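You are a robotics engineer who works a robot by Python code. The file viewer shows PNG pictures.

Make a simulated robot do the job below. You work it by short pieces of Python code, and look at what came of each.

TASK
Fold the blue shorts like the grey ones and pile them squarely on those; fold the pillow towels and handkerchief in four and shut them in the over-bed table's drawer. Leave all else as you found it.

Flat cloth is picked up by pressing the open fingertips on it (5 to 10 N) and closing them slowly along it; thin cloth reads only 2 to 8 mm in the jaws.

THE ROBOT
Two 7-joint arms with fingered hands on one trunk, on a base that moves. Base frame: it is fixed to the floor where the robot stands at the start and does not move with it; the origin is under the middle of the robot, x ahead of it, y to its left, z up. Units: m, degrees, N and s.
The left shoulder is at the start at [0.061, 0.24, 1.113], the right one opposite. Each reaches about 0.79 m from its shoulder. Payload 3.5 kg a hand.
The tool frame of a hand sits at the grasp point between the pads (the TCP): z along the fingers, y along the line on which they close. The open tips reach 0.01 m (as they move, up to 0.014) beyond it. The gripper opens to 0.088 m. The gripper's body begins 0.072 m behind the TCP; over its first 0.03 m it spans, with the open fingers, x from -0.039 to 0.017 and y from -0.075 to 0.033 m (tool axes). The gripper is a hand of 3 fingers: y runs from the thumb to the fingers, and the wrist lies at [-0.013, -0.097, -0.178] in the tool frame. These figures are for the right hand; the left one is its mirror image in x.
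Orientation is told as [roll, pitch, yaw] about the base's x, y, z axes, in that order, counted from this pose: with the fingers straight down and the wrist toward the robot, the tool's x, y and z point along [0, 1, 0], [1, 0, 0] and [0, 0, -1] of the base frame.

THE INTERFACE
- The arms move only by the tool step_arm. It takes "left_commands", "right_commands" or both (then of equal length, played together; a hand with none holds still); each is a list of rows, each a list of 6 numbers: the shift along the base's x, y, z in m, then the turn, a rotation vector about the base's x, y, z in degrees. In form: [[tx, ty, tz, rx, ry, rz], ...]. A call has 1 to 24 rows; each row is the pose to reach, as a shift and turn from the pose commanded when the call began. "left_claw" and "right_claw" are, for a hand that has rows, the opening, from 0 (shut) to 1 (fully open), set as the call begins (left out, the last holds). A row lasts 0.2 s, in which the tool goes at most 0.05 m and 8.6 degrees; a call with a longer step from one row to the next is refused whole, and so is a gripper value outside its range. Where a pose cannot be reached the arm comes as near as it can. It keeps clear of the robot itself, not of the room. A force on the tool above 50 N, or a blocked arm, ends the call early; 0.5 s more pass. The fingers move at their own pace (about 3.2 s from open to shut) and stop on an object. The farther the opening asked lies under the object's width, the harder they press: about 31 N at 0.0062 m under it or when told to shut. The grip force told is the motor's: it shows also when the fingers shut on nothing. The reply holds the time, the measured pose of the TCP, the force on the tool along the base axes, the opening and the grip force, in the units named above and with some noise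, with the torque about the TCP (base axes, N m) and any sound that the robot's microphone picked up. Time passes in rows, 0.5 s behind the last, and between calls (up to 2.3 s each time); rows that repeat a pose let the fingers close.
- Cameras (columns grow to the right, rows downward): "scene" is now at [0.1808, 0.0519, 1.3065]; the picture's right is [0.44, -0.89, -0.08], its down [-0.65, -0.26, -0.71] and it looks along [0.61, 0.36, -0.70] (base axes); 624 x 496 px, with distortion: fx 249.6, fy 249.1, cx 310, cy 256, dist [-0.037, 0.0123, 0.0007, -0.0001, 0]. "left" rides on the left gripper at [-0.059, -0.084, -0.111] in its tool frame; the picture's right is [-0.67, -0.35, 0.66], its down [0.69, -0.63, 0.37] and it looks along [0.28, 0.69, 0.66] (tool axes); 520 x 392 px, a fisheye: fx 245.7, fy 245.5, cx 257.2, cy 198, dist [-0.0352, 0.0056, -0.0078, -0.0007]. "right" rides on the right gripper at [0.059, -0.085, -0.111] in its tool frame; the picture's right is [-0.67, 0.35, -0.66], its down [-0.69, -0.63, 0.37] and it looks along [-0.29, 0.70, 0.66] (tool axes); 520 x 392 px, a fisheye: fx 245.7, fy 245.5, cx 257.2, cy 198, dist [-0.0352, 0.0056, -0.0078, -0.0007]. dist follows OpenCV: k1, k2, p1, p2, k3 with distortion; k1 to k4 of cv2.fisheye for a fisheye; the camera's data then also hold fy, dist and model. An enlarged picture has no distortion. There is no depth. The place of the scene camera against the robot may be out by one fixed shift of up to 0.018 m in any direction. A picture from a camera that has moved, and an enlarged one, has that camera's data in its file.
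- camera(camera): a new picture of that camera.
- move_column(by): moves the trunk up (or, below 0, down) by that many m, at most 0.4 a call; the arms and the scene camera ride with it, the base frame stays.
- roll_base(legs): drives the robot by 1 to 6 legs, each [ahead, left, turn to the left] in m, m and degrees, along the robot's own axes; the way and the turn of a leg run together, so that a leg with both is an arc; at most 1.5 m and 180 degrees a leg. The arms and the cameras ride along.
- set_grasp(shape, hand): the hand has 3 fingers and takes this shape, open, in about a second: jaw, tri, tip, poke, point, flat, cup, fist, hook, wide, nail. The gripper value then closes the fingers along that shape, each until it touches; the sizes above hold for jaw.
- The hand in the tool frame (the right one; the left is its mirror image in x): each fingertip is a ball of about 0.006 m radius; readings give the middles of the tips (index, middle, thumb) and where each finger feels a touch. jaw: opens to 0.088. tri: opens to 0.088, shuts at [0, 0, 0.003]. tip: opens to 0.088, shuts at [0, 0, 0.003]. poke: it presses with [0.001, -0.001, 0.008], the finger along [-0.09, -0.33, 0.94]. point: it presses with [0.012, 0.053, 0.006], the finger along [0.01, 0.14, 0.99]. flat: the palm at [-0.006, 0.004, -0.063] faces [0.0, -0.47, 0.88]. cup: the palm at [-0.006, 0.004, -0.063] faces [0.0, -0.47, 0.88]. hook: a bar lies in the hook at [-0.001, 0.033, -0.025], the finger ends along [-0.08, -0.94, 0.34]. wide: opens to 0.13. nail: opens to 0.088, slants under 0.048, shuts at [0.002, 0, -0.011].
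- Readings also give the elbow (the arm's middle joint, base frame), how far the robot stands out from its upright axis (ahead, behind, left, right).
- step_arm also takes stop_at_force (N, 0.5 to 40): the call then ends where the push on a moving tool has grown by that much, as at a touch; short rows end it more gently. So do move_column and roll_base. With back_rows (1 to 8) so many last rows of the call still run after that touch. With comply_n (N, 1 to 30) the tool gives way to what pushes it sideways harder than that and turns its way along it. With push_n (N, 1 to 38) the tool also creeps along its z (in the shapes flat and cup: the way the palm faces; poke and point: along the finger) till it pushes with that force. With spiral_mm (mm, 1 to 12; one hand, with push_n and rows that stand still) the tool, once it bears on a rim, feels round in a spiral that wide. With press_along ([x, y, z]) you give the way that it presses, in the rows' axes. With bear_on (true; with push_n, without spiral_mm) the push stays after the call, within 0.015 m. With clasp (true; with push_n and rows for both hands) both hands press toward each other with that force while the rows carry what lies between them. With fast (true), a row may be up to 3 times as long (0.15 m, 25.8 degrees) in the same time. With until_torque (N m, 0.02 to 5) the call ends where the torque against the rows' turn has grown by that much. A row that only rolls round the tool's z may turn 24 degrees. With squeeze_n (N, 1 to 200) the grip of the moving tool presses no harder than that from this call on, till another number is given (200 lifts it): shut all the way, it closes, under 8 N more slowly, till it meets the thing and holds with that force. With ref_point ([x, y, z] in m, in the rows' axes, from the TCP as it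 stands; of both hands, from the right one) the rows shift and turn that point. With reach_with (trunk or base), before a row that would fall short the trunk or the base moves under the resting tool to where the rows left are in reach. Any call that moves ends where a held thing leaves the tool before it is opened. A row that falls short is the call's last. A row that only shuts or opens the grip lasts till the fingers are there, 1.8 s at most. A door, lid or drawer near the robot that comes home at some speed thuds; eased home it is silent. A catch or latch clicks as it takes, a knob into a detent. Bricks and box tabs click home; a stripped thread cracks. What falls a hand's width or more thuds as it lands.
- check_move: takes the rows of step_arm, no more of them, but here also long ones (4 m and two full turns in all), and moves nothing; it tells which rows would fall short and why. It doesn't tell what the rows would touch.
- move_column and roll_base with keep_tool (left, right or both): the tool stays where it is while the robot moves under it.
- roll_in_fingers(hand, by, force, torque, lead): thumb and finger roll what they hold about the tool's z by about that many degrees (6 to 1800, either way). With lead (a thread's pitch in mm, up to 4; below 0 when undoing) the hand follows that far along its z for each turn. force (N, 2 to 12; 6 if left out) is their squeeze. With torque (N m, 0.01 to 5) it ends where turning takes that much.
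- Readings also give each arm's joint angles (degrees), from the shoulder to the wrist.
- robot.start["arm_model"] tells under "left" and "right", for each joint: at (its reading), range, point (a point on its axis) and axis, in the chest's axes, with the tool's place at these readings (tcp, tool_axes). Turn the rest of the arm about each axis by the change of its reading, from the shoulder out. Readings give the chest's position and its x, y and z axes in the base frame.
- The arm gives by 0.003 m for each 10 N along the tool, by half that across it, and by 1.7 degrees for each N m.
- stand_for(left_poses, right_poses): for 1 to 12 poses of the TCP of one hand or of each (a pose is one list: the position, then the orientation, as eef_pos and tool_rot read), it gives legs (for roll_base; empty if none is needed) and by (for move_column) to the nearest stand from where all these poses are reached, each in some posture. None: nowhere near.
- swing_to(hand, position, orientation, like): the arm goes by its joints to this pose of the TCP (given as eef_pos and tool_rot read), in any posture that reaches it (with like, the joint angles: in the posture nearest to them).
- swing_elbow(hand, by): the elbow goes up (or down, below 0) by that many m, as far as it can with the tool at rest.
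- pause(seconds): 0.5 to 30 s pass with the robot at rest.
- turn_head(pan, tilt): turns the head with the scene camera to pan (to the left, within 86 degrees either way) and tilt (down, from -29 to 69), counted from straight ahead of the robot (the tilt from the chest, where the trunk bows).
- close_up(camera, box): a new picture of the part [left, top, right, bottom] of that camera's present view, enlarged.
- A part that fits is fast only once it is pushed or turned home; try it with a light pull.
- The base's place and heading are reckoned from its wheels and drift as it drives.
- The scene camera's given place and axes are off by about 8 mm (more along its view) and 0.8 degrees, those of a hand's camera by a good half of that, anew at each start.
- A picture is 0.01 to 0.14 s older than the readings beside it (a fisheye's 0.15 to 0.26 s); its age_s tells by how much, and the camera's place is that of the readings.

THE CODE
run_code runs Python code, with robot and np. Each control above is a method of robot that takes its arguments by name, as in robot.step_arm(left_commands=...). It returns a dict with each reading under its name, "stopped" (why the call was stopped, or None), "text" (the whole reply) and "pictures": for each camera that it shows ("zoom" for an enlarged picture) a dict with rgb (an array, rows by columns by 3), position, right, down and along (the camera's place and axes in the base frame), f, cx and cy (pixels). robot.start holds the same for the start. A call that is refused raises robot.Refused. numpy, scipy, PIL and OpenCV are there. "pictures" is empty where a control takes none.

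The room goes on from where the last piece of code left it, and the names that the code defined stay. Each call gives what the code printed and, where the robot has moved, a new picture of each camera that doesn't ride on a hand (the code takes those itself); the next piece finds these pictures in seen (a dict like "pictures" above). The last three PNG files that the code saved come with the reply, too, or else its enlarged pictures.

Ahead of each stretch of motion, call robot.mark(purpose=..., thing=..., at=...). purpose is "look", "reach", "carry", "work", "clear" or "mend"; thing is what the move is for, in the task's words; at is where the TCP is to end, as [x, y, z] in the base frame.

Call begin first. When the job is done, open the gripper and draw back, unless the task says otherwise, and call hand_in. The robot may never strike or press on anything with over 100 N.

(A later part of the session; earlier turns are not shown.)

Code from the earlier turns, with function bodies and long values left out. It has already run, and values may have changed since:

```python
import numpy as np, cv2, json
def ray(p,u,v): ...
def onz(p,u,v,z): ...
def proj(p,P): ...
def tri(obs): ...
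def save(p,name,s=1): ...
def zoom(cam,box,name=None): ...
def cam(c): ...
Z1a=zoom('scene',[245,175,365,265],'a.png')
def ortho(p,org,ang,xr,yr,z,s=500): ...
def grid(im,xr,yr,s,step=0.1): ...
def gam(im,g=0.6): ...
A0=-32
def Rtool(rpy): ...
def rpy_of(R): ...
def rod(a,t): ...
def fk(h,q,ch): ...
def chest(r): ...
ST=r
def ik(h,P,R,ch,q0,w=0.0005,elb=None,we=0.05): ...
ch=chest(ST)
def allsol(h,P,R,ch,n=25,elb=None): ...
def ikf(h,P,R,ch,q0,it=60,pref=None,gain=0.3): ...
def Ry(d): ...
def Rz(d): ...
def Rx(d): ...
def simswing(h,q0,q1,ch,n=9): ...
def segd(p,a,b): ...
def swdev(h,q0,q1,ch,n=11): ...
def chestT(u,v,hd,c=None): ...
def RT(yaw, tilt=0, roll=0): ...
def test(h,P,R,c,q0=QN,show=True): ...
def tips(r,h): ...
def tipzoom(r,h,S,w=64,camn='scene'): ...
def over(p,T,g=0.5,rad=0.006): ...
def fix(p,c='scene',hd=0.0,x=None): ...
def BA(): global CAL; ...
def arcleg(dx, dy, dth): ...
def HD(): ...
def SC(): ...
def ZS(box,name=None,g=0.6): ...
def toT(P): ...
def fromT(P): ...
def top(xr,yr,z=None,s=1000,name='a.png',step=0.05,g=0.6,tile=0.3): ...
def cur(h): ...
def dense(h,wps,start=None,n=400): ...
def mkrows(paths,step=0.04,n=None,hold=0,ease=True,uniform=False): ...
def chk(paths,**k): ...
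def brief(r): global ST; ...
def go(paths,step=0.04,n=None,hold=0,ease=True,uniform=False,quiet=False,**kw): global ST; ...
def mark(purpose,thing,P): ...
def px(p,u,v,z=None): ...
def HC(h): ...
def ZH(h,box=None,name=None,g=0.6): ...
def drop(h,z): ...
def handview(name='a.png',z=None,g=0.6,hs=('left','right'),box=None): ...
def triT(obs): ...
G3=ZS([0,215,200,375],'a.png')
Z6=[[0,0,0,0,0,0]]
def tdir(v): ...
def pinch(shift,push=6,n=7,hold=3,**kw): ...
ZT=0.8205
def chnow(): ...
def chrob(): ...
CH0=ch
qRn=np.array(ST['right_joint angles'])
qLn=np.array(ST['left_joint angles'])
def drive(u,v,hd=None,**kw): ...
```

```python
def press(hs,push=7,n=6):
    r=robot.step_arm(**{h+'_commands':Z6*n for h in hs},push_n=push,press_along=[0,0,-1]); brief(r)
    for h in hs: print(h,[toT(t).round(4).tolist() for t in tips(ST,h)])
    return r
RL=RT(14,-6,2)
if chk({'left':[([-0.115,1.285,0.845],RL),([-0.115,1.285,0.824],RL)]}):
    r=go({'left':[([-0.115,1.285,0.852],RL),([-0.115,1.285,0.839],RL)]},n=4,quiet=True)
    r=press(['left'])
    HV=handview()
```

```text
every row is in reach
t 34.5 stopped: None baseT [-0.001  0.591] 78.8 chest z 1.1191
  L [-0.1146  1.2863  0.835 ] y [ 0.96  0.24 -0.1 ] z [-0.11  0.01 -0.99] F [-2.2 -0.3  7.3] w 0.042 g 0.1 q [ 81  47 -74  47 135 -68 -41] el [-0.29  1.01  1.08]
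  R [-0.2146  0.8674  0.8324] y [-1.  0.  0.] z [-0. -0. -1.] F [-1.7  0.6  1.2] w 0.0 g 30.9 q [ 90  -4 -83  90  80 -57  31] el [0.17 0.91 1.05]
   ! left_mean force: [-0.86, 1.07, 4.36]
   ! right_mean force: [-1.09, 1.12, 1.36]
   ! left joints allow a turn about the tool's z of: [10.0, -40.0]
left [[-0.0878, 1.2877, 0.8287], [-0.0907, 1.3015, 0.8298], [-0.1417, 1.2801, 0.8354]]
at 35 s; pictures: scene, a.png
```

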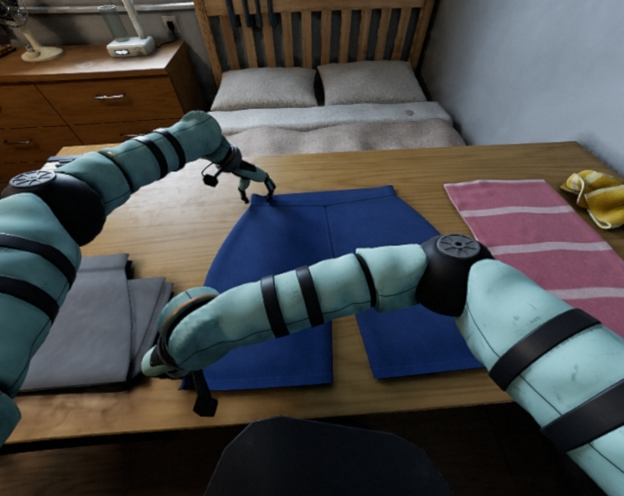

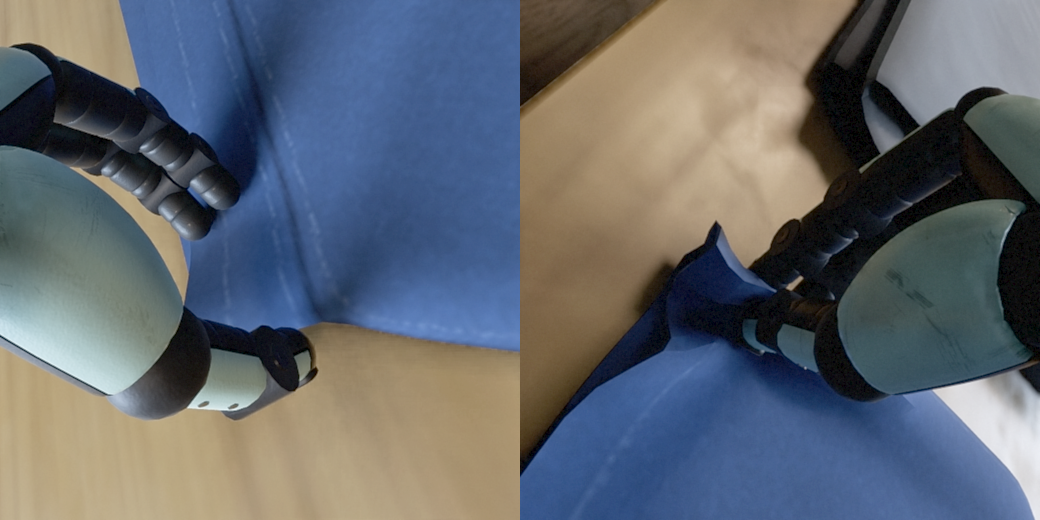

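```python
RL=RT(14,4,1)
r=robot.step_arm(**mkrows({'left':[([-0.1155,1.286,0.8305],RL)]},n=3,hold=3),push_n=7,press_along=[0,0,-1]); brief(r)
T=[toT(t) for t in tips(ST,'left')]; print(T)
if T[2][2]<0.8285:
    r=pinch({'left':[0.011,0.003,0]})
    print(ST['left_fingertips'])
HV=handview()
```

```text
t 36.2 stopped: None baseT [-0.001  0.591] 78.8 chest z 1.1191
  L [-0.1156  1.2859  0.8321] y [0.97 0.24 0.06] z [ 0.06  0.03 -1.  ] F [-1.4 -0.8  7.1] w 0.0428 g 0.0 q [ 76  49 -67  47 140 -66 -49] el [-0.31  1.    1.06]
  R [-0.2145  0.8673  0.8325] y [-1.  0.  0.] z [-0. -0. -1.] F [-1.1  0.   1.2] w 0.0 g 31.1 q [ 90  -4 -83  90  80 -57  31] el [0.17 0.91 1.05]
   ! left_mean force: [-2.06, 0.51, 6.84]
   ! left_touch: [-, -, [-0.0027, -0.0305, 0.0097]]
   ! right_mean force: [-0.89, 0.63, 1.16]
   ! left joints allow a turn about the tool's z of: [10.0, -30.0]
[array([-0.0878,  1.2868,  0.8303]), array([-0.0913,  1.301 ,  0.8308]), array([-0.1426,  1.2804,  0.8276])]
t 38.8 stopped: None baseT [-0.001  0.591] 78.8 chest z 1.1191
  L [-0.1045  1.2892  0.8324] y [0.97 0.24 0.07] z [ 0.06  0.03 -1.  ] F [-2.  -1.6  6.1] w 0.0 g 30.8 q [ 76  47 -67  45 140 -67 -49] el [-0.3   1.    1.06]
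  R [-0.2145  0.8675  0.8325] y [-1.  0.  0.] z [-0. -0. -1.] F [-1.4  0.2  1.5] w 0.0 g 31.4 q [ 90  -4 -83  90  80 -57  31] el [0.17 0.91 1.05]
   ! left_mean force: [-2.1, -0.27, 5.92]
   ! right_mean force: [-0.86, 0.97, 1.32]
   ! left joints allow a turn about the tool's z of: [10.0, -30.0]
[[-0.0047, 0.002, 0.0027], [0.008, 0.003, 0.0033], [-0.0005, -0.0111, 0.004]]
at 39 s; pictures: scene, a.png
```

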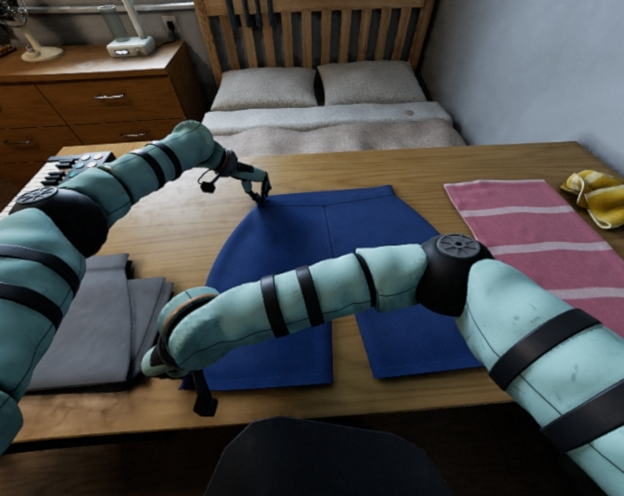

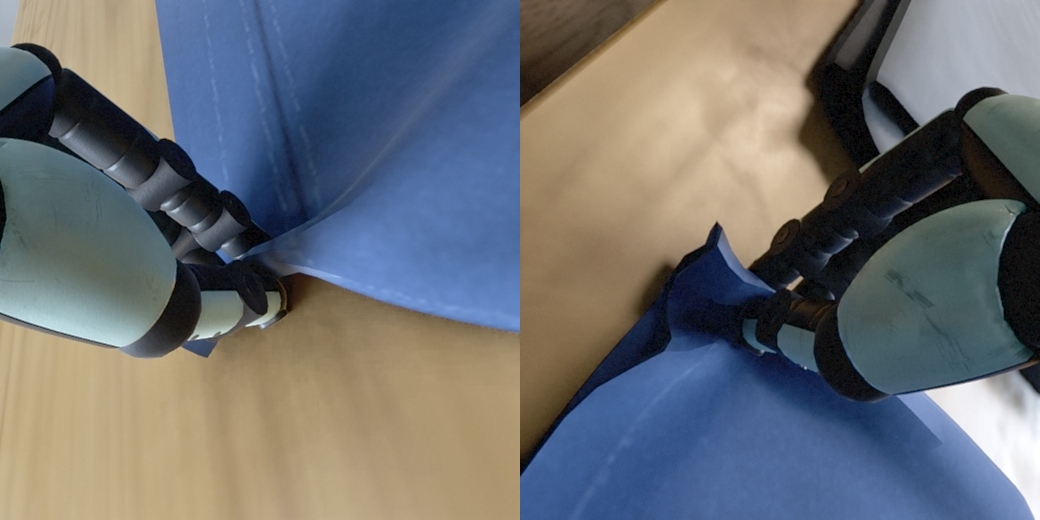

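```python
qRn=np.array(ST['right_joint angles']); qLn=np.array(ST['left_joint angles'])
c=chestT(0.0,0.59,78.8)
q,*_=test('right',[-0.10,0.88,0.985],RT(175,25),c,qRn); q2,*_=test('left',[-0.06,1.287,0.905],RT(14,0,8),c,qLn)
c=chestT(0.27,0.59,78.8)
test('right',[0.27,0.875,0.95],RT(175,30),c,q);test('right',[0.345,0.867,0.848],RT(180,28),c,q)
for R in (RT(5,0,12),RT(0,-15,20),RT(0,-25,25),RT(-10,-15,25)): test('left',[0.235,1.29,0.845],R,c,q2)
pth={'right':[([-0.195,0.868,0.90],RT(180,8)),([-0.10,0.878,0.985],RT(176,25))],'left':[([-0.098,1.289,0.862],RT(14,3,4)),([-0.06,1.287,0.905],RT(12,0,10))]}
if chk(pth):
    mark('work','blue shorts: fold left leg over right',[0.345,0.867,0.848])
    r=go(pth,step=0.025)
    HV=handview()
```

```text
right [-0.1    0.88   0.985] err 0.000 0.0 mg 16 [ 82  29 -66 127  72 -49  37] el [0.35 0.9  1.06]
  left [-0.06   1.287  0.905] err 0.000 0.0 mg 50 [ 76  46 -51  59 114 -73 -27] el [-0.3   1.    1.07]
  right [0.27  0.875 0.95 ] err 0.000 0.0 mg 6 [ 64  49 -61 137  81 -38  10] el [0.72 0.82 1.02]
  right [0.345 0.867 0.848] err 0.000 0.0 mg 14 [ 51  60 -68 129 112 -33 -43] el [0.77 0.75 1.01]
  left [0.235 1.29  0.845] err 0.000 0.0 mg 48 [ 70  35 -38  50 104 -75 -42] el [0.01 1.   1.02]
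  left [0.235 1.29  0.845] err 0.000 0.0 mg 56 [ 75  38 -54  58  95 -71 -32] el [0.01 1.01 1.05]
  left [0.235 1.29  0.845] err 0.000 0.0 mg 59 [ 79  38 -64  62  85 -72 -19] el [0.02 1.01 1.06]
  left [0.235 1.29  0.845] err 0.000 0.0 mg 59 [ 72  39 -52  62  95 -69 -44] el [-0.    1.    1.04]
every row is in reach
t 41.5 stopped: None baseT [-0.001  0.591] 78.8 chest z 1.1183
  L [-0.0606  1.2867  0.9021] y [0.98 0.21 0.  ] z [-0.03  0.16 -0.99] F [-0.5 -0.4 -0.3] w 0.0 g 30.8 q [ 85  52 -72  62 127 -60 -35] el [-0.31  1.01  1.11]
  R [-0.1003  0.8788  0.9839] y [-0.9   0.07  0.43] z [-0.42  0.03 -0.9 ] F [-1.  -0.4  1.9] w 0.0 g 31.1 q [ 85  30 -68 128  70 -45  38] el [0.35 0.91 1.07]
   ! left joints allow a turn about the tool's z of: [30.0, -30.0]
   ! right joints allow a turn about the tool's z of: [80.0, -10.0]
at 42 s; pictures: scene, a.png
```

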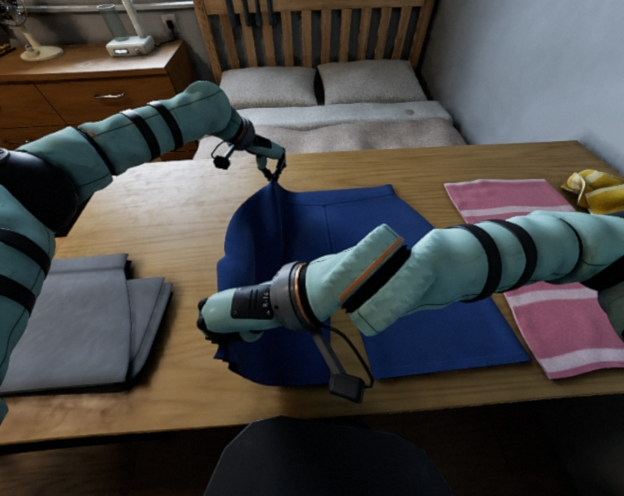

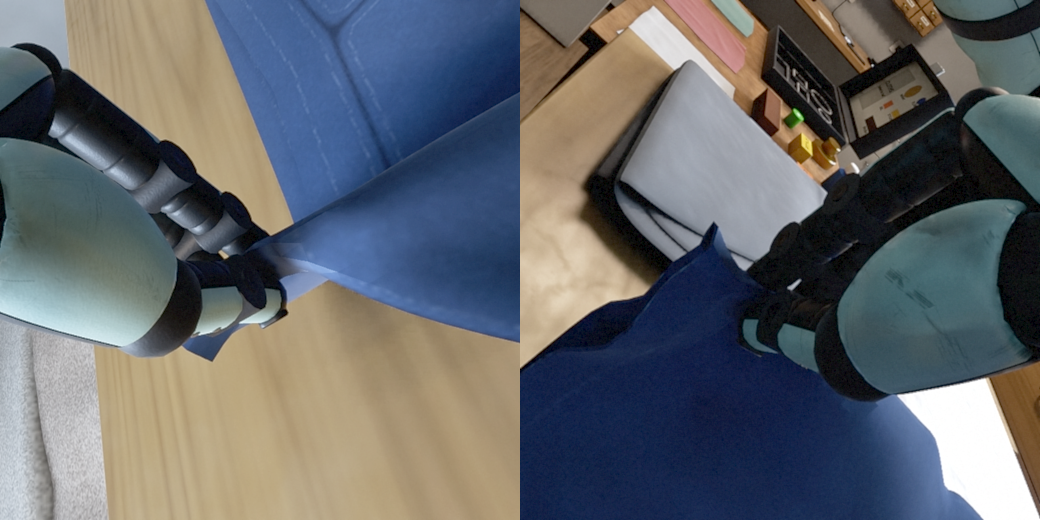

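```python
r=drive(0.25,0.592)
m=top((-0.25,0.6),(0.75,1.4),s=1100)
HV=handview('b.png')
```

```text
t 44.4 stopped: None baseT [0.248 0.595] 79.2 chest z 1.1184
  L [0.1809 1.2911 0.9017] y [0.98 0.21 0.  ] z [-0.04  0.17 -0.98] F [ 0.4 -1.8 -0.5] w 0.0 g 31.0 q [ 85  52 -72  63 126 -60 -34] el [-0.06  1.01  1.11]
  R [0.1441 0.8822 0.9842] y [-0.9   0.06  0.42] z [-0.42  0.03 -0.91] F [-0.8 -1.7  1.4] w 0.0 g 30.7 q [ 85  30 -68 128  70 -45  38] el [0.59 0.92 1.07]
at 45 s; pictures: scene, a.png, b.png
```

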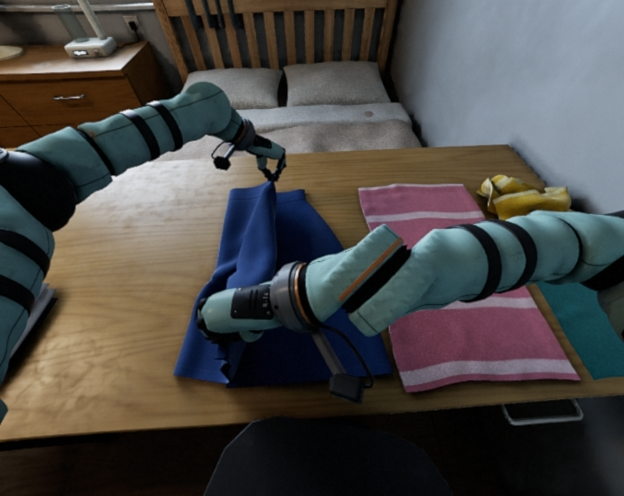

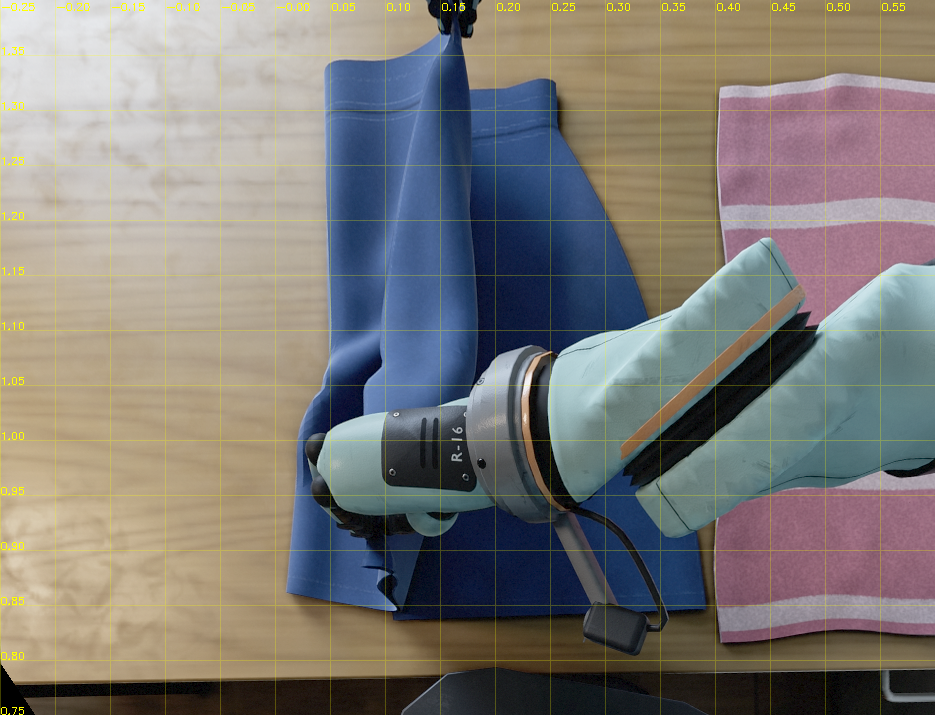

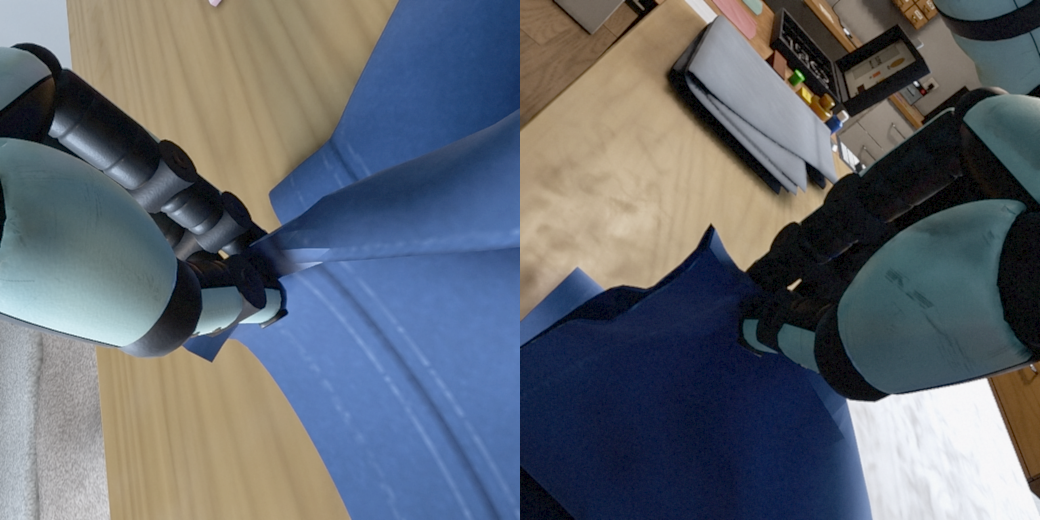

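```python
pth={'right':[([0.26,0.88,0.955],RT(177,28)),([0.33,0.878,0.89],RT(180,28)),([0.350,0.878,0.852],RT(180,28))],
     'left':[([0.205,1.292,0.893],RT(8,-8,14)),([0.224,1.293,0.872],RT(4,-16,18)),([0.231,1.293,0.855],RT(2,-20,20))]}
if chk(pth,uniform=True):
    r=go(pth,step=0.025,uniform=True)
    m=top((-0.05,0.55),(0.75,1.4),s=1300)
    HV=handview('b.png')
```

```text
every row is in reach
t 48.7 stopped: None baseT [0.248 0.595] 79.2 chest z 1.1184
  L [0.2336 1.2924 0.8548] y [ 0.93  0.15 -0.33] z [-0.36  0.31 -0.88] F [-1.5 -1.7  0.5] w 0.0 g 30.6 q [ 91  38 -84  58 106 -60 -24] el [0.02 1.02 1.11]
  R [0.3526 0.8775 0.8522] y [-0.88  0.    0.47] z [-0.47 -0.   -0.88] F [-2.8 -0.2  0.9] w 0.0 g 30.7 q [ 51  66 -66 130 124 -34 -54] el [0.76 0.74 1.03]
   ! left joints allow a turn about the tool's z of: [20.0, -140.0]
   ! right joints allow a turn about the tool's z of: [10.0, -210.0]
at 49 s; pictures: scene, a.png, b.png
```

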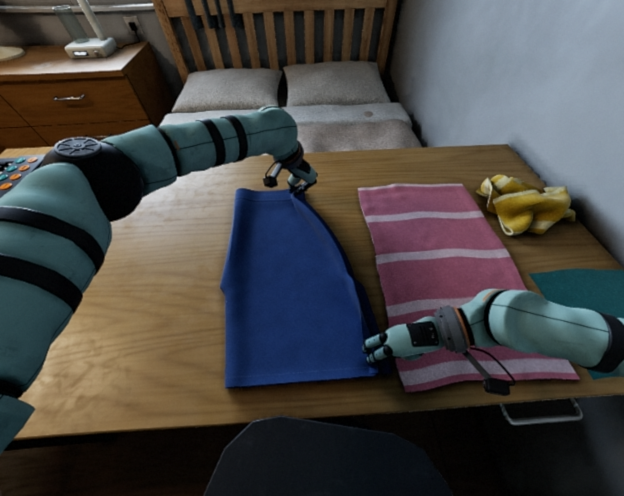

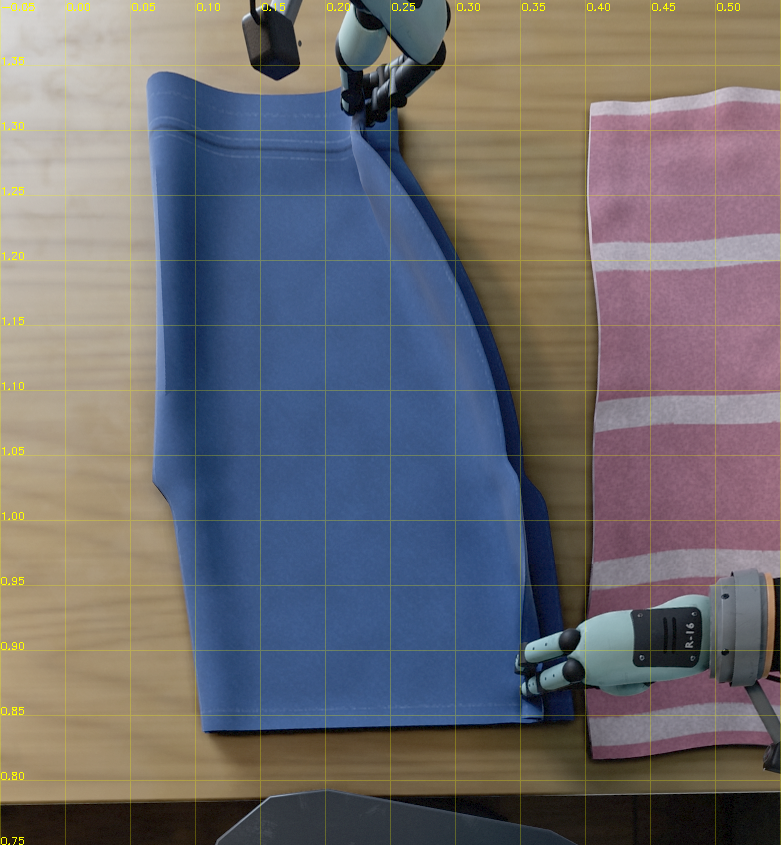

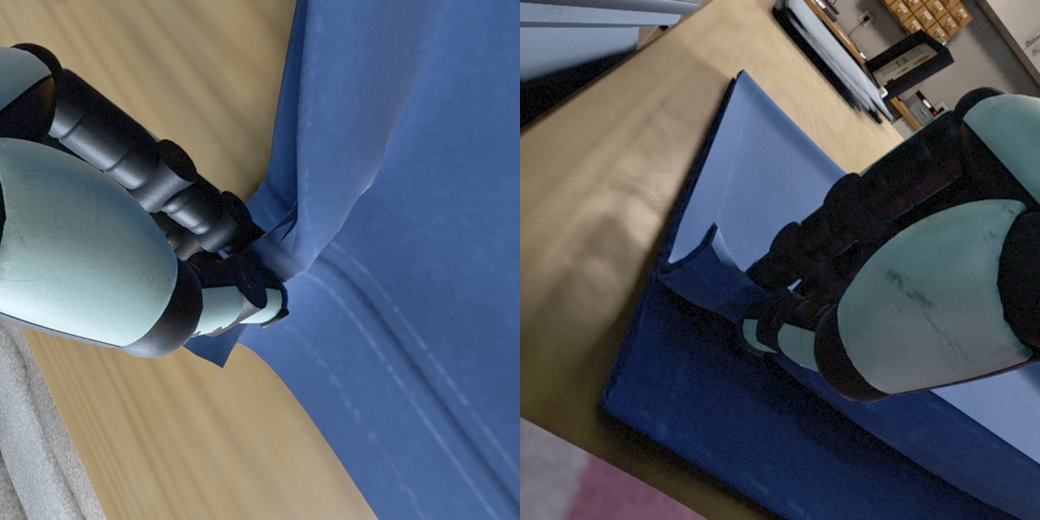

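```python
mark('clear','blue shorts',[0.40,0.90,0.93])
PL_,RL=cur('left'); PR_,RR=cur('right')
pth={'left':[(PL_+[0.001,0,-0.002],None),(PL_+[0.003,0,-0.003],None),(PL_+[0.012,0,0.004],None),(PL_+[0.025,-0.003,0.035],None),(PL_+[0.02,-0.02,0.075],RT(4,-12,18))],
     'right':[(PR_+[0.001,0,-0.002],None),(PR_+[0.003,0,-0.003],None),(PR_+[0.018,0,0.003],None),(PR_+[0.042,0.003,0.03],None),(PR_+[0.05,0.02,0.07],RT(180,22))]}
r=go(pth,n=12,uniform=True,ease=False,left_claw=0.4,right_claw=0.4)
m=top((-0.05,0.55),(0.75,1.4),s=1300)
HV=handview('b.png')
```

```text
t 52.3 stopped: None baseT [0.248 0.595] 79.2 chest z 1.118
  L [0.2524 1.2722 0.9306] y [ 0.97  0.13 -0.2 ] z [-0.23  0.29 -0.93] F [-0.4 -1.2 -1.2] w 0.0352 g 0.0 q [ 96  45 -81  68 113 -63 -20] el [-0.01  1.02  1.15]
  R [0.4019 0.8972 0.9222] y [-0.93 -0.    0.37] z [-0.37  0.01 -0.93] F [-2.  -0.9  0.4] w 0.0355 g 0.0 q [ 58  78 -58 132 137 -45 -47] el [0.78 0.73 1.09]
   ! left joints allow a turn about the tool's z of: [40.0, -160.0]
   ! right joints allow a turn about the tool's z of: [20.0, -200.0]
at 52 s; pictures: scene, a.png, b.png
```

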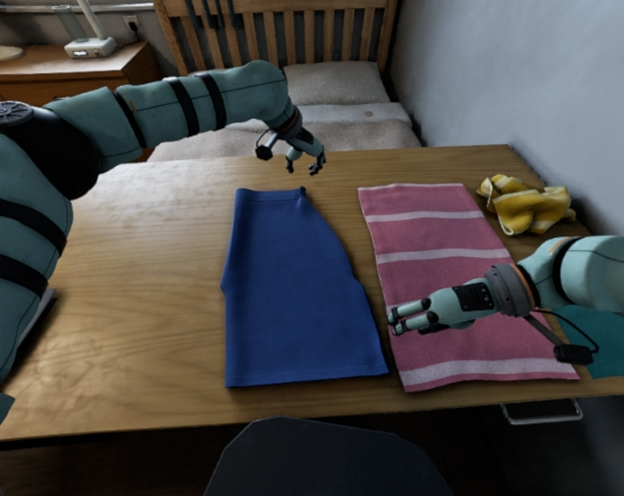

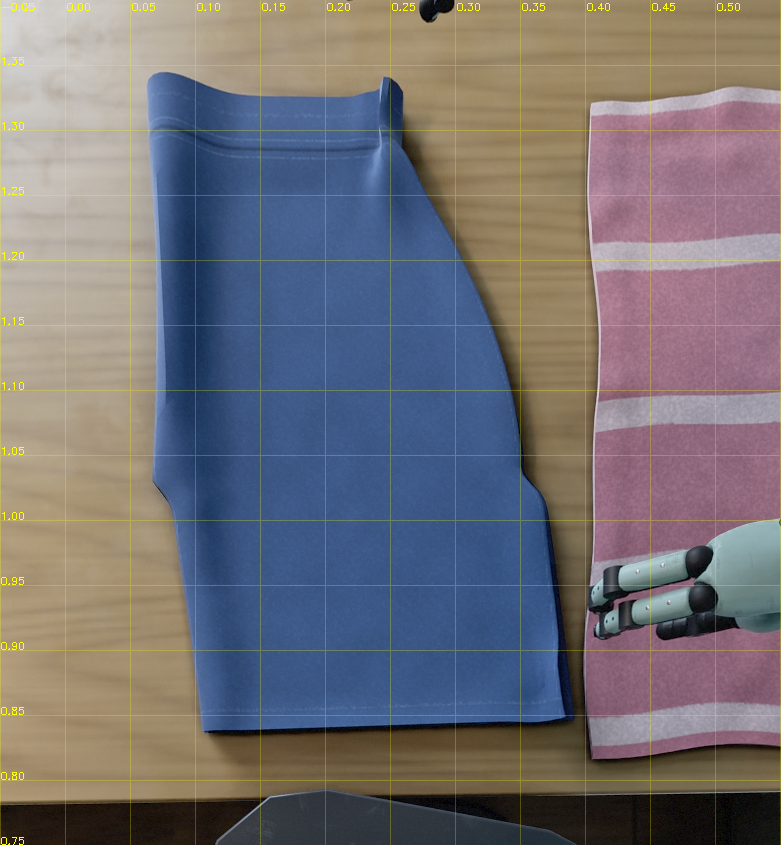

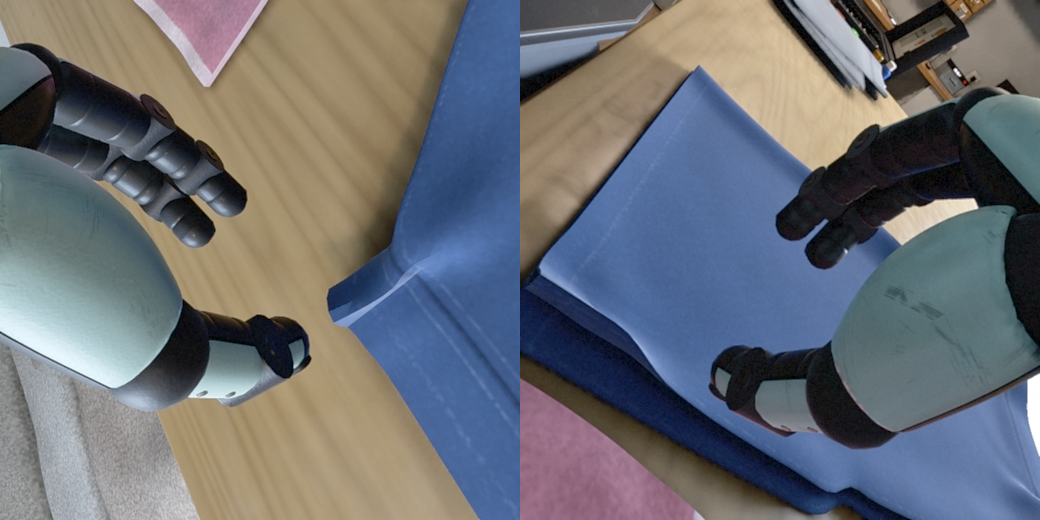

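```python
Z1af=fix(Z1a)
for nm,ob in {'waist ear':[(Z1af,419,145),(G3,428,57)],'near right top':[(Z1af,420,309),(G3,425,396)],'ear2':[(Z1af,420,165),(G3,437,80)]}.items(): print(nm,triT(ob))
for nm,uv,z in (('NL top',(89,289),0.04),('NR top',(420,309),0.04),('FL top',(224,141),0.045),('ear',(419,145),0.045),('hem1',(508,185),0.033),('hem2',(528,197),0.025),('hem low',(522,222),0.01),('NL low',(84,305),0.02),('tableNL',(36,371),0)):
    print(nm,px(Z1af,*uv,ZT+z))
ZS([270,170,330,218],'a.png')
ZS([320,260,400,324],'b.png')
for st in ((0.0,0.59,85),(0.0,0.59,95),(-0.02,0.60,100)):
    c=chestT(*st); print(st)
    for P,t,ro in (([-0.55,1.10,1.11],20,40),([-0.55,0.97,1.0],20,20),([-0.55,0.86,0.885],20,0),([-0.55,0.86,0.885],0,0)):
        test('left',P,RT(0,t,ro),c,np.array([60,70,-60,80,110,-70,-30.]))
        test('right',np.array(P)+[0.235,0,0],RT(180,t,-ro),c,np.array([90,0,-80,80,80,-57,30.]))
```

```text
waist ear (array([-0.3795,  1.103 ,  0.8579]), array([0.0013, 0.0013]))
near right top (array([-0.288 ,  0.8439,  0.8636]), array([0.001, 0.001]))
ear2 (array([-0.3758,  1.0904,  0.8455]), array([0.0011, 0.0011]))
NL top [-0.5588  0.8462  0.8605]
NR top [-0.2889  0.8475  0.8605]
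FL top [-0.5592  1.0898  0.8655]
ear [-0.3713  1.0856  0.8655]
hem1 [-0.2827  1.0415  0.8535]
hem2 [-0.266   1.0376  0.8455]
hem low [-0.2685  1.0243  0.8305]
NL low [-0.5745  0.8533  0.8405]
tableNL [-0.5866  0.7898  0.8205]
(0.0, 0.59, 85)
  left [-0.55  1.1   1.11] err 0.022 6.0 mg 1 [  59   75   29   32  162 -162  -48] el [-0.48  0.86  1.12]
  right [-0.315  1.1    1.11 ] err 0.000 0.0 mg 21 [118  -2 -69  52  95 -36 -22] el [0.1  0.92 1.19]
  left [-0.55  0.97  1.  ] err 0.047 12.8 mg 1 [ 168  140 -146   74  162 -118  -73] el [-0.52  0.69  1.09]
  right [-0.315  0.97   1.   ] err 0.000 0.0 mg 23 [110   0 -77  79  73 -35  22] el [0.12 0.93 1.15]
  left [-0.55   0.86   0.885] err 0.023 12.7 mg 1 [ 148  146 -146   81  162 -122  -72] el [-0.51  0.63  1.08]
  right [-0.315  0.86   0.885] err 0.000 0.0 mg 16 [ 95  -6 -84  85  59 -33  43] el [0.12 0.92 1.07]
  left [-0.55   0.86   0.885] err 0.000 0.0 mg 1 [ 126  135 -139   87  162 -107  -84] el [-0.52  0.63  1.15]
  right [-0.315  0.86   0.885] err 0.000 0.0 mg 9 [112 -14 -86  71  98 -46  29] el [0.06 0.9  1.13]
(0.0, 0.59, 95)
  left [-0.55  1.1   1.11] err 0.004 1.9 mg 1 [  90   67   -3    5  162 -162  -63] el [-0.47  0.84  1.19]
  right [-0.315  1.1    1.11 ] err 0.000 0.0 mg 34 [109  12 -65  69  78 -45  -3] el [0.12 0.97 1.17]
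  left [-0.55  0.97  1.  ] err 0.034 11.9 mg 1 [  21   73   17   69  162 -126  -61] el [-0.53  0.68  1.04]
  right [-0.315  0.97   1.   ] err 0.000 0.0 mg 33 [101  10 -72  90  65 -48  32] el [0.12 0.98 1.12]
  left [-0.55   0.86   0.885] err 0.035 12.5 mg 1 [  -5   74   15   76  162 -121  -66] el [-0.54  0.6   1.04]
  right [-0.315  0.86   0.885] err 0.000 0.0 mg 26 [ 86   3 -79  94  52 -44  51] el [0.11 0.96 1.04]
  left [-0.55   0.86   0.885] err 0.000 0.0 mg 4 [  -8   81   17   84  160 -121  -62] el [-0.54  0.6   1.07]
  right [-0.315  0.86   0.885] err 0.000 0.0 mg 19 [104  -3 -83  82  86 -54  43] el [0.06 0.94 1.11]
(-0.02, 0.6, 100)
  left [-0.55  1.1   1.11] err 0.002 0.5 mg 1 [  82   59    8   23  162 -162  -51] el [-0.5   0.83  1.15]
  right [-0.315  1.1    1.11 ] err 0.000 0.0 mg 45 [105  23 -64  84  72 -51   8] el [0.12 1.02 1.17]
  left [-0.55  0.97  1.  ] err 0.033 10.9 mg 1 [  32   66   16   67  162 -135  -50] el [-0.55  0.69  1.02]
  right [-0.315  0.97   1.   ] err 0.000 0.0 mg 41 [ 96  19 -70 101  61 -56  41] el [0.11 1.01 1.11]
  left [-0.55   0.86   0.885] err 0.023 11.3 mg 1 [   6   68   15   79  162 -131  -52] el [-0.55  0.6   1.  ]
  right [-0.315  0.86   0.885] err 0.000 0.0 mg 32 [ 80  10 -77 105  48 -53  57] el [0.1  0.99 1.01]
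  left [-0.55   0.86   0.885] err 0.000 0.0 mg 5 [   3   82    6   89  158 -118  -59] el [-0.57  0.6   1.07]
  right [-0.315  0.86   0.885] err 0.000 0.0 mg 27 [ 98   4 -80  93  79 -62  54] el [0.04 0.98 1.09]
at 52 s; pictures: a.png, b.png
```

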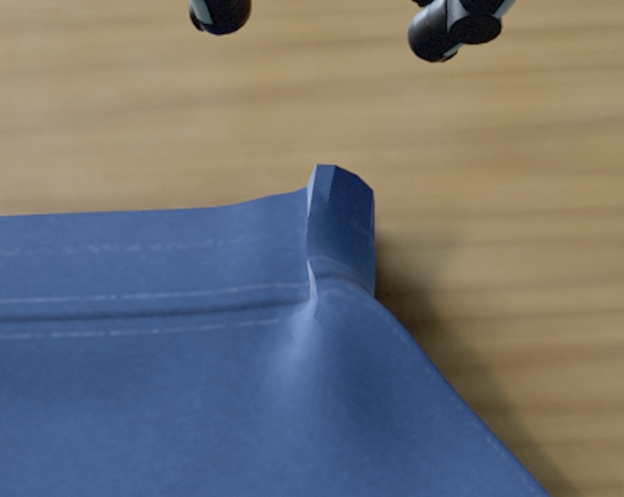

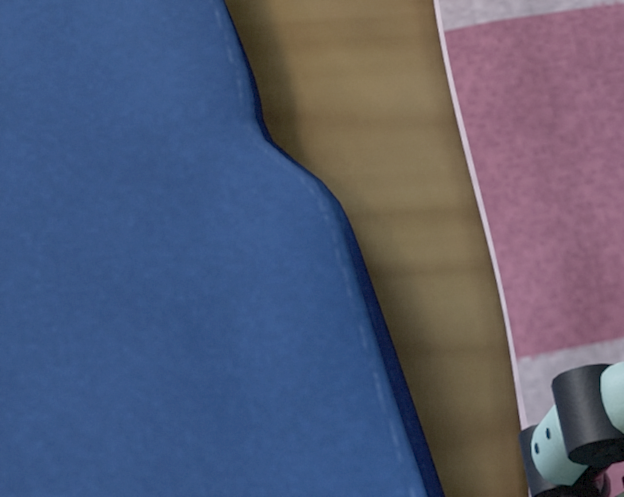

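```python
for st in ((0.0,0.59,90),(0.02,0.58,100)):
    c=chestT(*st); print(st)
    for yaw in (90,60,40):
        print(' yaw',yaw)
        for P,t in (([-0.55,1.12,1.11],35),([-0.55,0.97,1.0],15),([-0.55,0.86,0.885],0),([-0.55,0.86,0.885],-25)):
            R=Rx(t)@RT(yaw)
            test('left',P,R,c,np.array([40,60,-30,90,90,-80,20.]))
c=chnow(); print('now')
for yaw in (90,60,40): test('left',[0.09,1.07,0.832],RT(yaw),c,np.array(ST['left_joint angles']))
test('right',[0.33,1.075,0.832],RT(180,6),c,np.array(ST['right_joint angles']))
for t in (0,25,40):
    test('left',[0.09,1.07,1.12],Rx(t)@RT(80),c,np.array(ST['left_joint angles']))
    test('right',[0.32,1.075,1.12],Rx(t)@RT(180,25),c,np.array(ST['right_joint angles']))
```

```text
(0.0, 0.59, 90)
 yaw 90
  left [-0.55  1.12  1.11] err 0.000 0.0 mg 48 [  3  82  32  95  95 -50  15] el [-0.54  0.68  1.08]
  left [-0.55  0.97  1.  ] err 0.000 0.0 mg 31 [-19  63  54 113 103 -80  19] el [-0.52  0.58  1.01]
  left [-0.55   0.86   0.885] err 0.000 0.0 mg 25 [-27  45  54 119 102 -93  13] el [-0.46  0.51  0.96]
  left [-0.55   0.86   0.885] err 0.000 0.0 mg 33 [ -28   68   43  110  112 -106   31] el [-0.52  0.57  1.04]
 yaw 60
  left [-0.55  1.12  1.11] err 0.000 0.0 mg 47 [ 24  72  32  82 117 -80 -23] el [-0.52  0.74  1.04]
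  left [-0.55  0.97  1.  ] err 0.000 0.0 mg 37 [-12  66  52 100 126 -92 -14] el [-0.52  0.61  1.02]
  left [-0.55   0.86   0.885] err 0.000 0.0 mg 37 [ -26   53   52  106  125 -100  -16] el [-0.49  0.53  0.98]
  left [-0.55   0.86   0.885] err 0.000 0.0 mg 30 [ -25   73   38   97  133 -109    0] el [-0.53  0.59  1.06]
 yaw 40
  left [-0.55  1.12  1.11] err 0.000 0.0 mg 38 [  38   69   30   71  126 -104  -36] el [-0.51  0.78  1.05]
  left [-0.55  0.97  1.  ] err 0.000 0.0 mg 23 [  -6   69   47   91  140 -107  -28] el [-0.53  0.64  1.03]
  left [-0.55   0.86   0.885] err 0.000 0.0 mg 25 [ -25   60   48   98  138 -109  -32] el [-0.51  0.55  1.01]
  left [-0.55   0.86   0.885] err 0.000 0.0 mg 15 [ -21   79   29   88  148 -116  -17] el [-0.54  0.62  1.08]
(0.02, 0.58, 100)
 yaw 90
  left [-0.55  1.12  1.11] err 0.000 0.0 mg 59 [ 41  73   2  84  92 -56  10] el [-0.52  0.69  1.06]
  left [-0.55  0.97  1.  ] err 0.000 0.0 mg 40 [ -6  82  28 103 104 -60  14] el [-0.52  0.55  1.08]
  left [-0.55   0.86   0.885] err 0.000 0.0 mg 33 [-22  68  34 111 101 -72  11] el [-0.5   0.49  1.03]
  left [-0.55   0.86   0.885] err 0.000 0.0 mg 43 [-10  96   9 100 117 -78  21] el [-0.53  0.57  1.14]
 yaw 60
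  left [-0.55  1.12  1.11] err 0.000 0.0 mg 52 [ 52  63  12  68 112 -84 -28] el [-0.49  0.74  1.05]
  left [-0.55  0.97  1.  ] err 0.000 0.0 mg 39 [ 14  72  25  90 125 -89 -17] el [-0.52  0.6   1.03]
  left [-0.55   0.86   0.885] err 0.000 0.0 mg 39 [-12  69  30  98 125 -89 -21] el [-0.5   0.52  1.02]
  left [-0.55   0.86   0.885] err 0.000 0.0 mg 29 [   8   83    4   87  135 -105   -4] el [-0.53  0.59  1.08]
 yaw 40
  left [-0.55  1.12  1.11] err 0.000 0.0 mg 45 [  64   60   14   54  119 -106  -43] el [-0.48  0.78  1.08]
  left [-0.55  0.97  1.  ] err 0.000 0.0 mg 27 [  25   70   21   81  136 -110  -29] el [-0.52  0.64  1.03]
  left [-0.55   0.86   0.885] err 0.000 0.0 mg 26 [  -2   69   25   89  138 -106  -34] el [-0.51  0.55  1.02]
  left [-0.55   0.86   0.885] err 0.000 0.0 mg 15 [  20   82   -7   77  149 -120  -17] el [-0.53  0.62  1.07]
now
  left [0.09  1.07  0.832] err 0.000 0.0 mg 9 [ 65  78 -77 135  58 -88 122] el [-0.19  0.92  1.1 ]
  left [0.09  1.07  0.832] err 0.000 0.0 mg 12 [ 66  86 -80 131  51 -52  80] el [-0.21  0.9   1.13]
  left [0.09  1.07  0.832] err 0.000 0.0 mg 18 [ 67  88 -81 126  67 -35  40] el [-0.22  0.89  1.14]
  right [0.33  1.075 0.832] err 0.000 0.0 mg 46 [ 68  34 -58  84 118 -73 -31] el [0.64 0.87 1.  ]
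  left [0.09 1.07 1.12] err 0.000 0.0 mg 14 [118  95 -77 129 118 -94  92] el [-0.2   0.87  1.25]
  right [0.32  1.075 1.12 ] err 0.000 0.0 mg 28 [  79   30  -22   86  136 -100   -3] el [0.61 0.91 1.06]
  left [0.09 1.07 1.12] err 0.009 1.5 mg 1 [  59   65   -4  142  108 -143  112] el [-0.16  0.94  1.07]
  right [0.32  1.075 1.12 ] err 0.000 0.0 mg 38 [ 79  44 -33 101 125 -72 -27] el [0.67 0.88 1.08]
  left [0.09 1.07 1.12] err 0.041 6.0 mg 1 [  55   54   -1  142   87 -139   95] el [-0.13  0.95  1.02]
  right [0.32  1.075 1.12 ] err 0.000 0.0 mg 34 [ 79  51 -40 110 118 -55 -40] el [0.7  0.86 1.1 ]
at 52 s; pictures: none, as the robot has not moved
```

```python
RL=RT(70,0,0); RR=RT(180,6,0)
pth={'left':[([0.15,1.15,0.925],RT(45,-4,6)),([0.097,1.07,0.875],RL)],'right':[([0.365,1.02,0.91],RT(180,12)),([0.339,1.07,0.865],RR)]}
if chk({'left':pth['left']+[([0.097,1.07,0.826],None)],'right':pth['right']+[([0.339,1.07,0.826],None)]}):
    mark('reach','blue shorts: both ends of the middle line',[0.339,1.07,0.832])
    r=go(pth,left_claw=0.55,right_claw=0.5)
    HV=handview('b.png',z=ZT+0.008)
```

```text
every row is in reach
t 55.9 stopped: None baseT [0.248 0.595] 79.2 chest z 1.1184
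  L [0.0975 1.0708 0.8743] y [0.35 0.94 0.  ] z [ 0. -0. -1.] F [-1.8 -0.2 -1. ] w 0.0478 g 0.1 q [ 84  87 -91 137  58 -63  97] el [-0.2   0.91  1.17]
  R [0.3391 1.0707 0.865 ] y [-0.99 -0.    0.11] z [-0.11 -0.   -0.99] F [-0.2 -0.7  0.8] w 0.0428 g 0.0 q [ 81  44 -73  90 130 -60 -36] el [0.66 0.88 1.08]
   ! left joints allow a turn about the tool's z of: [30.0, -50.0]
   ! right joints allow a turn about the tool's z of: [30.0, -90.0]
at 56 s; pictures: scene, b.png
```

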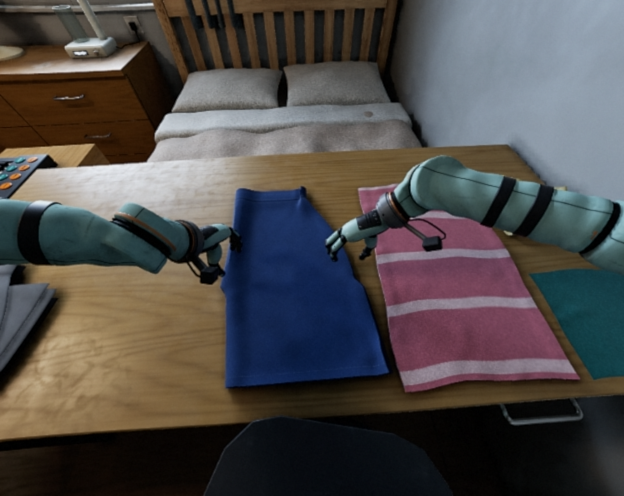

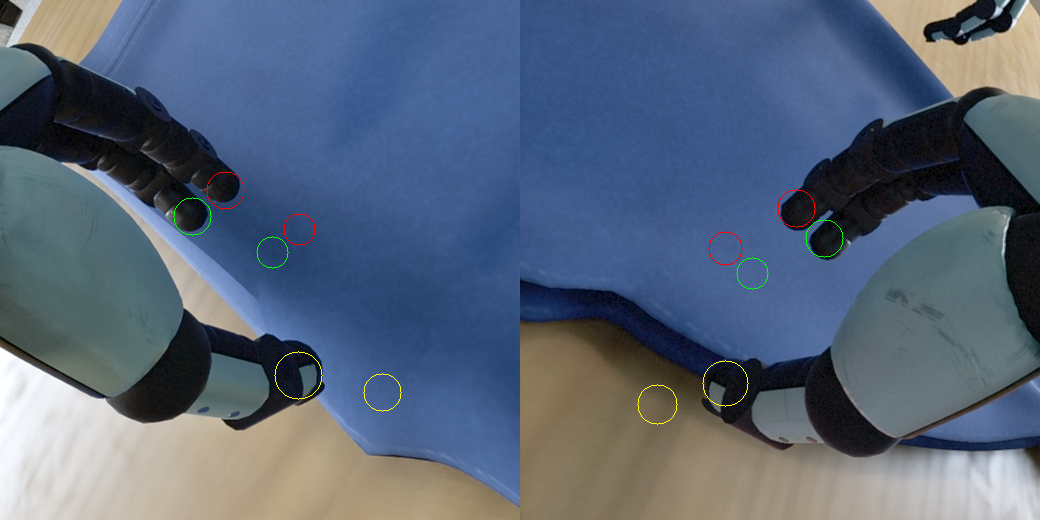

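```python
r=go({'left':[([0.097,1.07,0.842],RL)],'right':[([0.337,1.07,0.84],RR)]},n=3,quiet=True)
r=press(['left','right'],n=7)
HV=handview('b.png')
```

```text
t 58.5 stopped: None baseT [0.248 0.595] 79.2 chest z 1.1183
  L [0.0972 1.0687 0.8358] y [ 0.34  0.94 -0.  ] z [-0. -0. -1.] F [-3.1  0.2  5.9] w 0.0478 g 0.2 q [ 80  83 -94 134  49 -63 102] el [-0.19  0.92  1.15]
  R [0.3376 1.0695 0.8325] y [-1.   0.   0.1] z [-0.1 -0.  -1. ] F [-0.4 -1.7  8.1] w 0.043 g 0.1 q [ 78  41 -74  87 127 -58 -38] el [0.65 0.88 1.06]
   ! left_mean force: [-1.22, 0.7, 2.71]
   ! right_mean force: [-1.26, -0.54, 2.6]
   ! right_touch: [-, -, [0.0027, -0.0321, 0.01]]
   ! left joints allow a turn about the tool's z of: [30.0, -50.0]
   ! right joints allow a turn about the tool's z of: [30.0, -210.0]
left [[0.1114, 1.095, 0.8312], [0.0986, 1.1001, 0.8327], [0.0872, 1.0399, 0.8328]]
right [[0.3095, 1.0642, 0.8321], [0.3099, 1.078, 0.8318], [0.3656, 1.0692, 0.8271]]
at 59 s; pictures: scene, b.png
```

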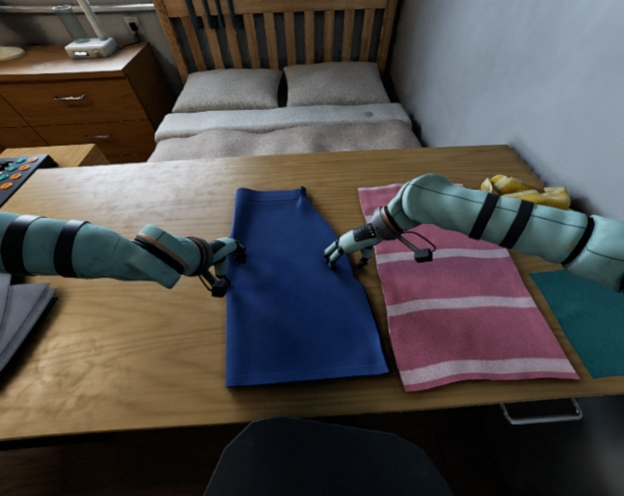

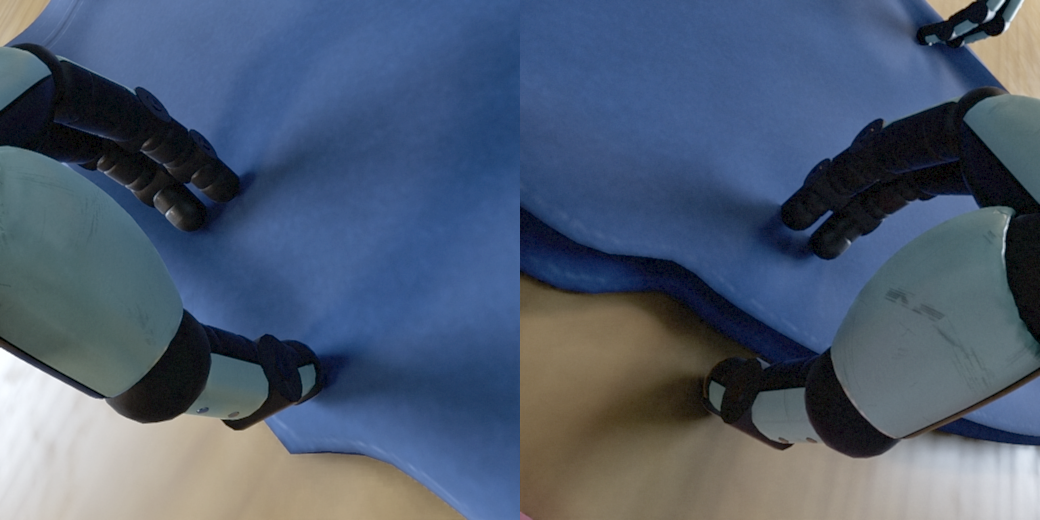

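```python
mark('work','blue shorts: pinch the middle line',[0.325,1.07,0.832])
r=pinch({'left':[0,0,0],'right':[-0.013,0,0]},push=7,n=8,hold=3)
print(ST['left_fingertips'],ST['right_fingertips'])
HV=handview('b.png')
m=top((-0.05,0.55),(0.75,1.4),s=1300)
```

```text
t 61.3 stopped: None baseT [0.248 0.595] 79.2 chest z 1.1181
  L [0.0978 1.0684 0.8339] y [ 0.34  0.94 -0.  ] z [-0. -0. -1.] F [0.4 1.6 4.5] w 0.0022 g 31.2 q [ 79  83 -94 134  48 -63 102] el [-0.19  0.92  1.15]
  R [0.3228 1.069  0.8332] y [-0.99  0.01  0.1 ] z [-0.1  -0.   -0.99] F [-3.9 -1.9  5.9] w 0.0 g 30.7 q [ 79  40 -74  87 126 -57 -36] el [0.64 0.89 1.06]
   ! left_mean force: [0.36, 0.55, 6.12]
   ! right_mean force: [-2.69, 0.58, 7.9]
   ! left joints allow a turn about the tool's z of: [30.0, -50.0]
   ! right joints allow a turn about the tool's z of: [30.0, -210.0]
[[-0.0052, 0.004, 0.0036], [0.0079, 0.0027, 0.0007], [-0.0015, -0.0046, 0.0013]] [[0.0054, 0.0039, 0.004], [-0.011, 0.005, 0.0033], [0.0001, -0.0094, 0.0029]]
at 61 s; pictures: scene, b.png, a.png
```

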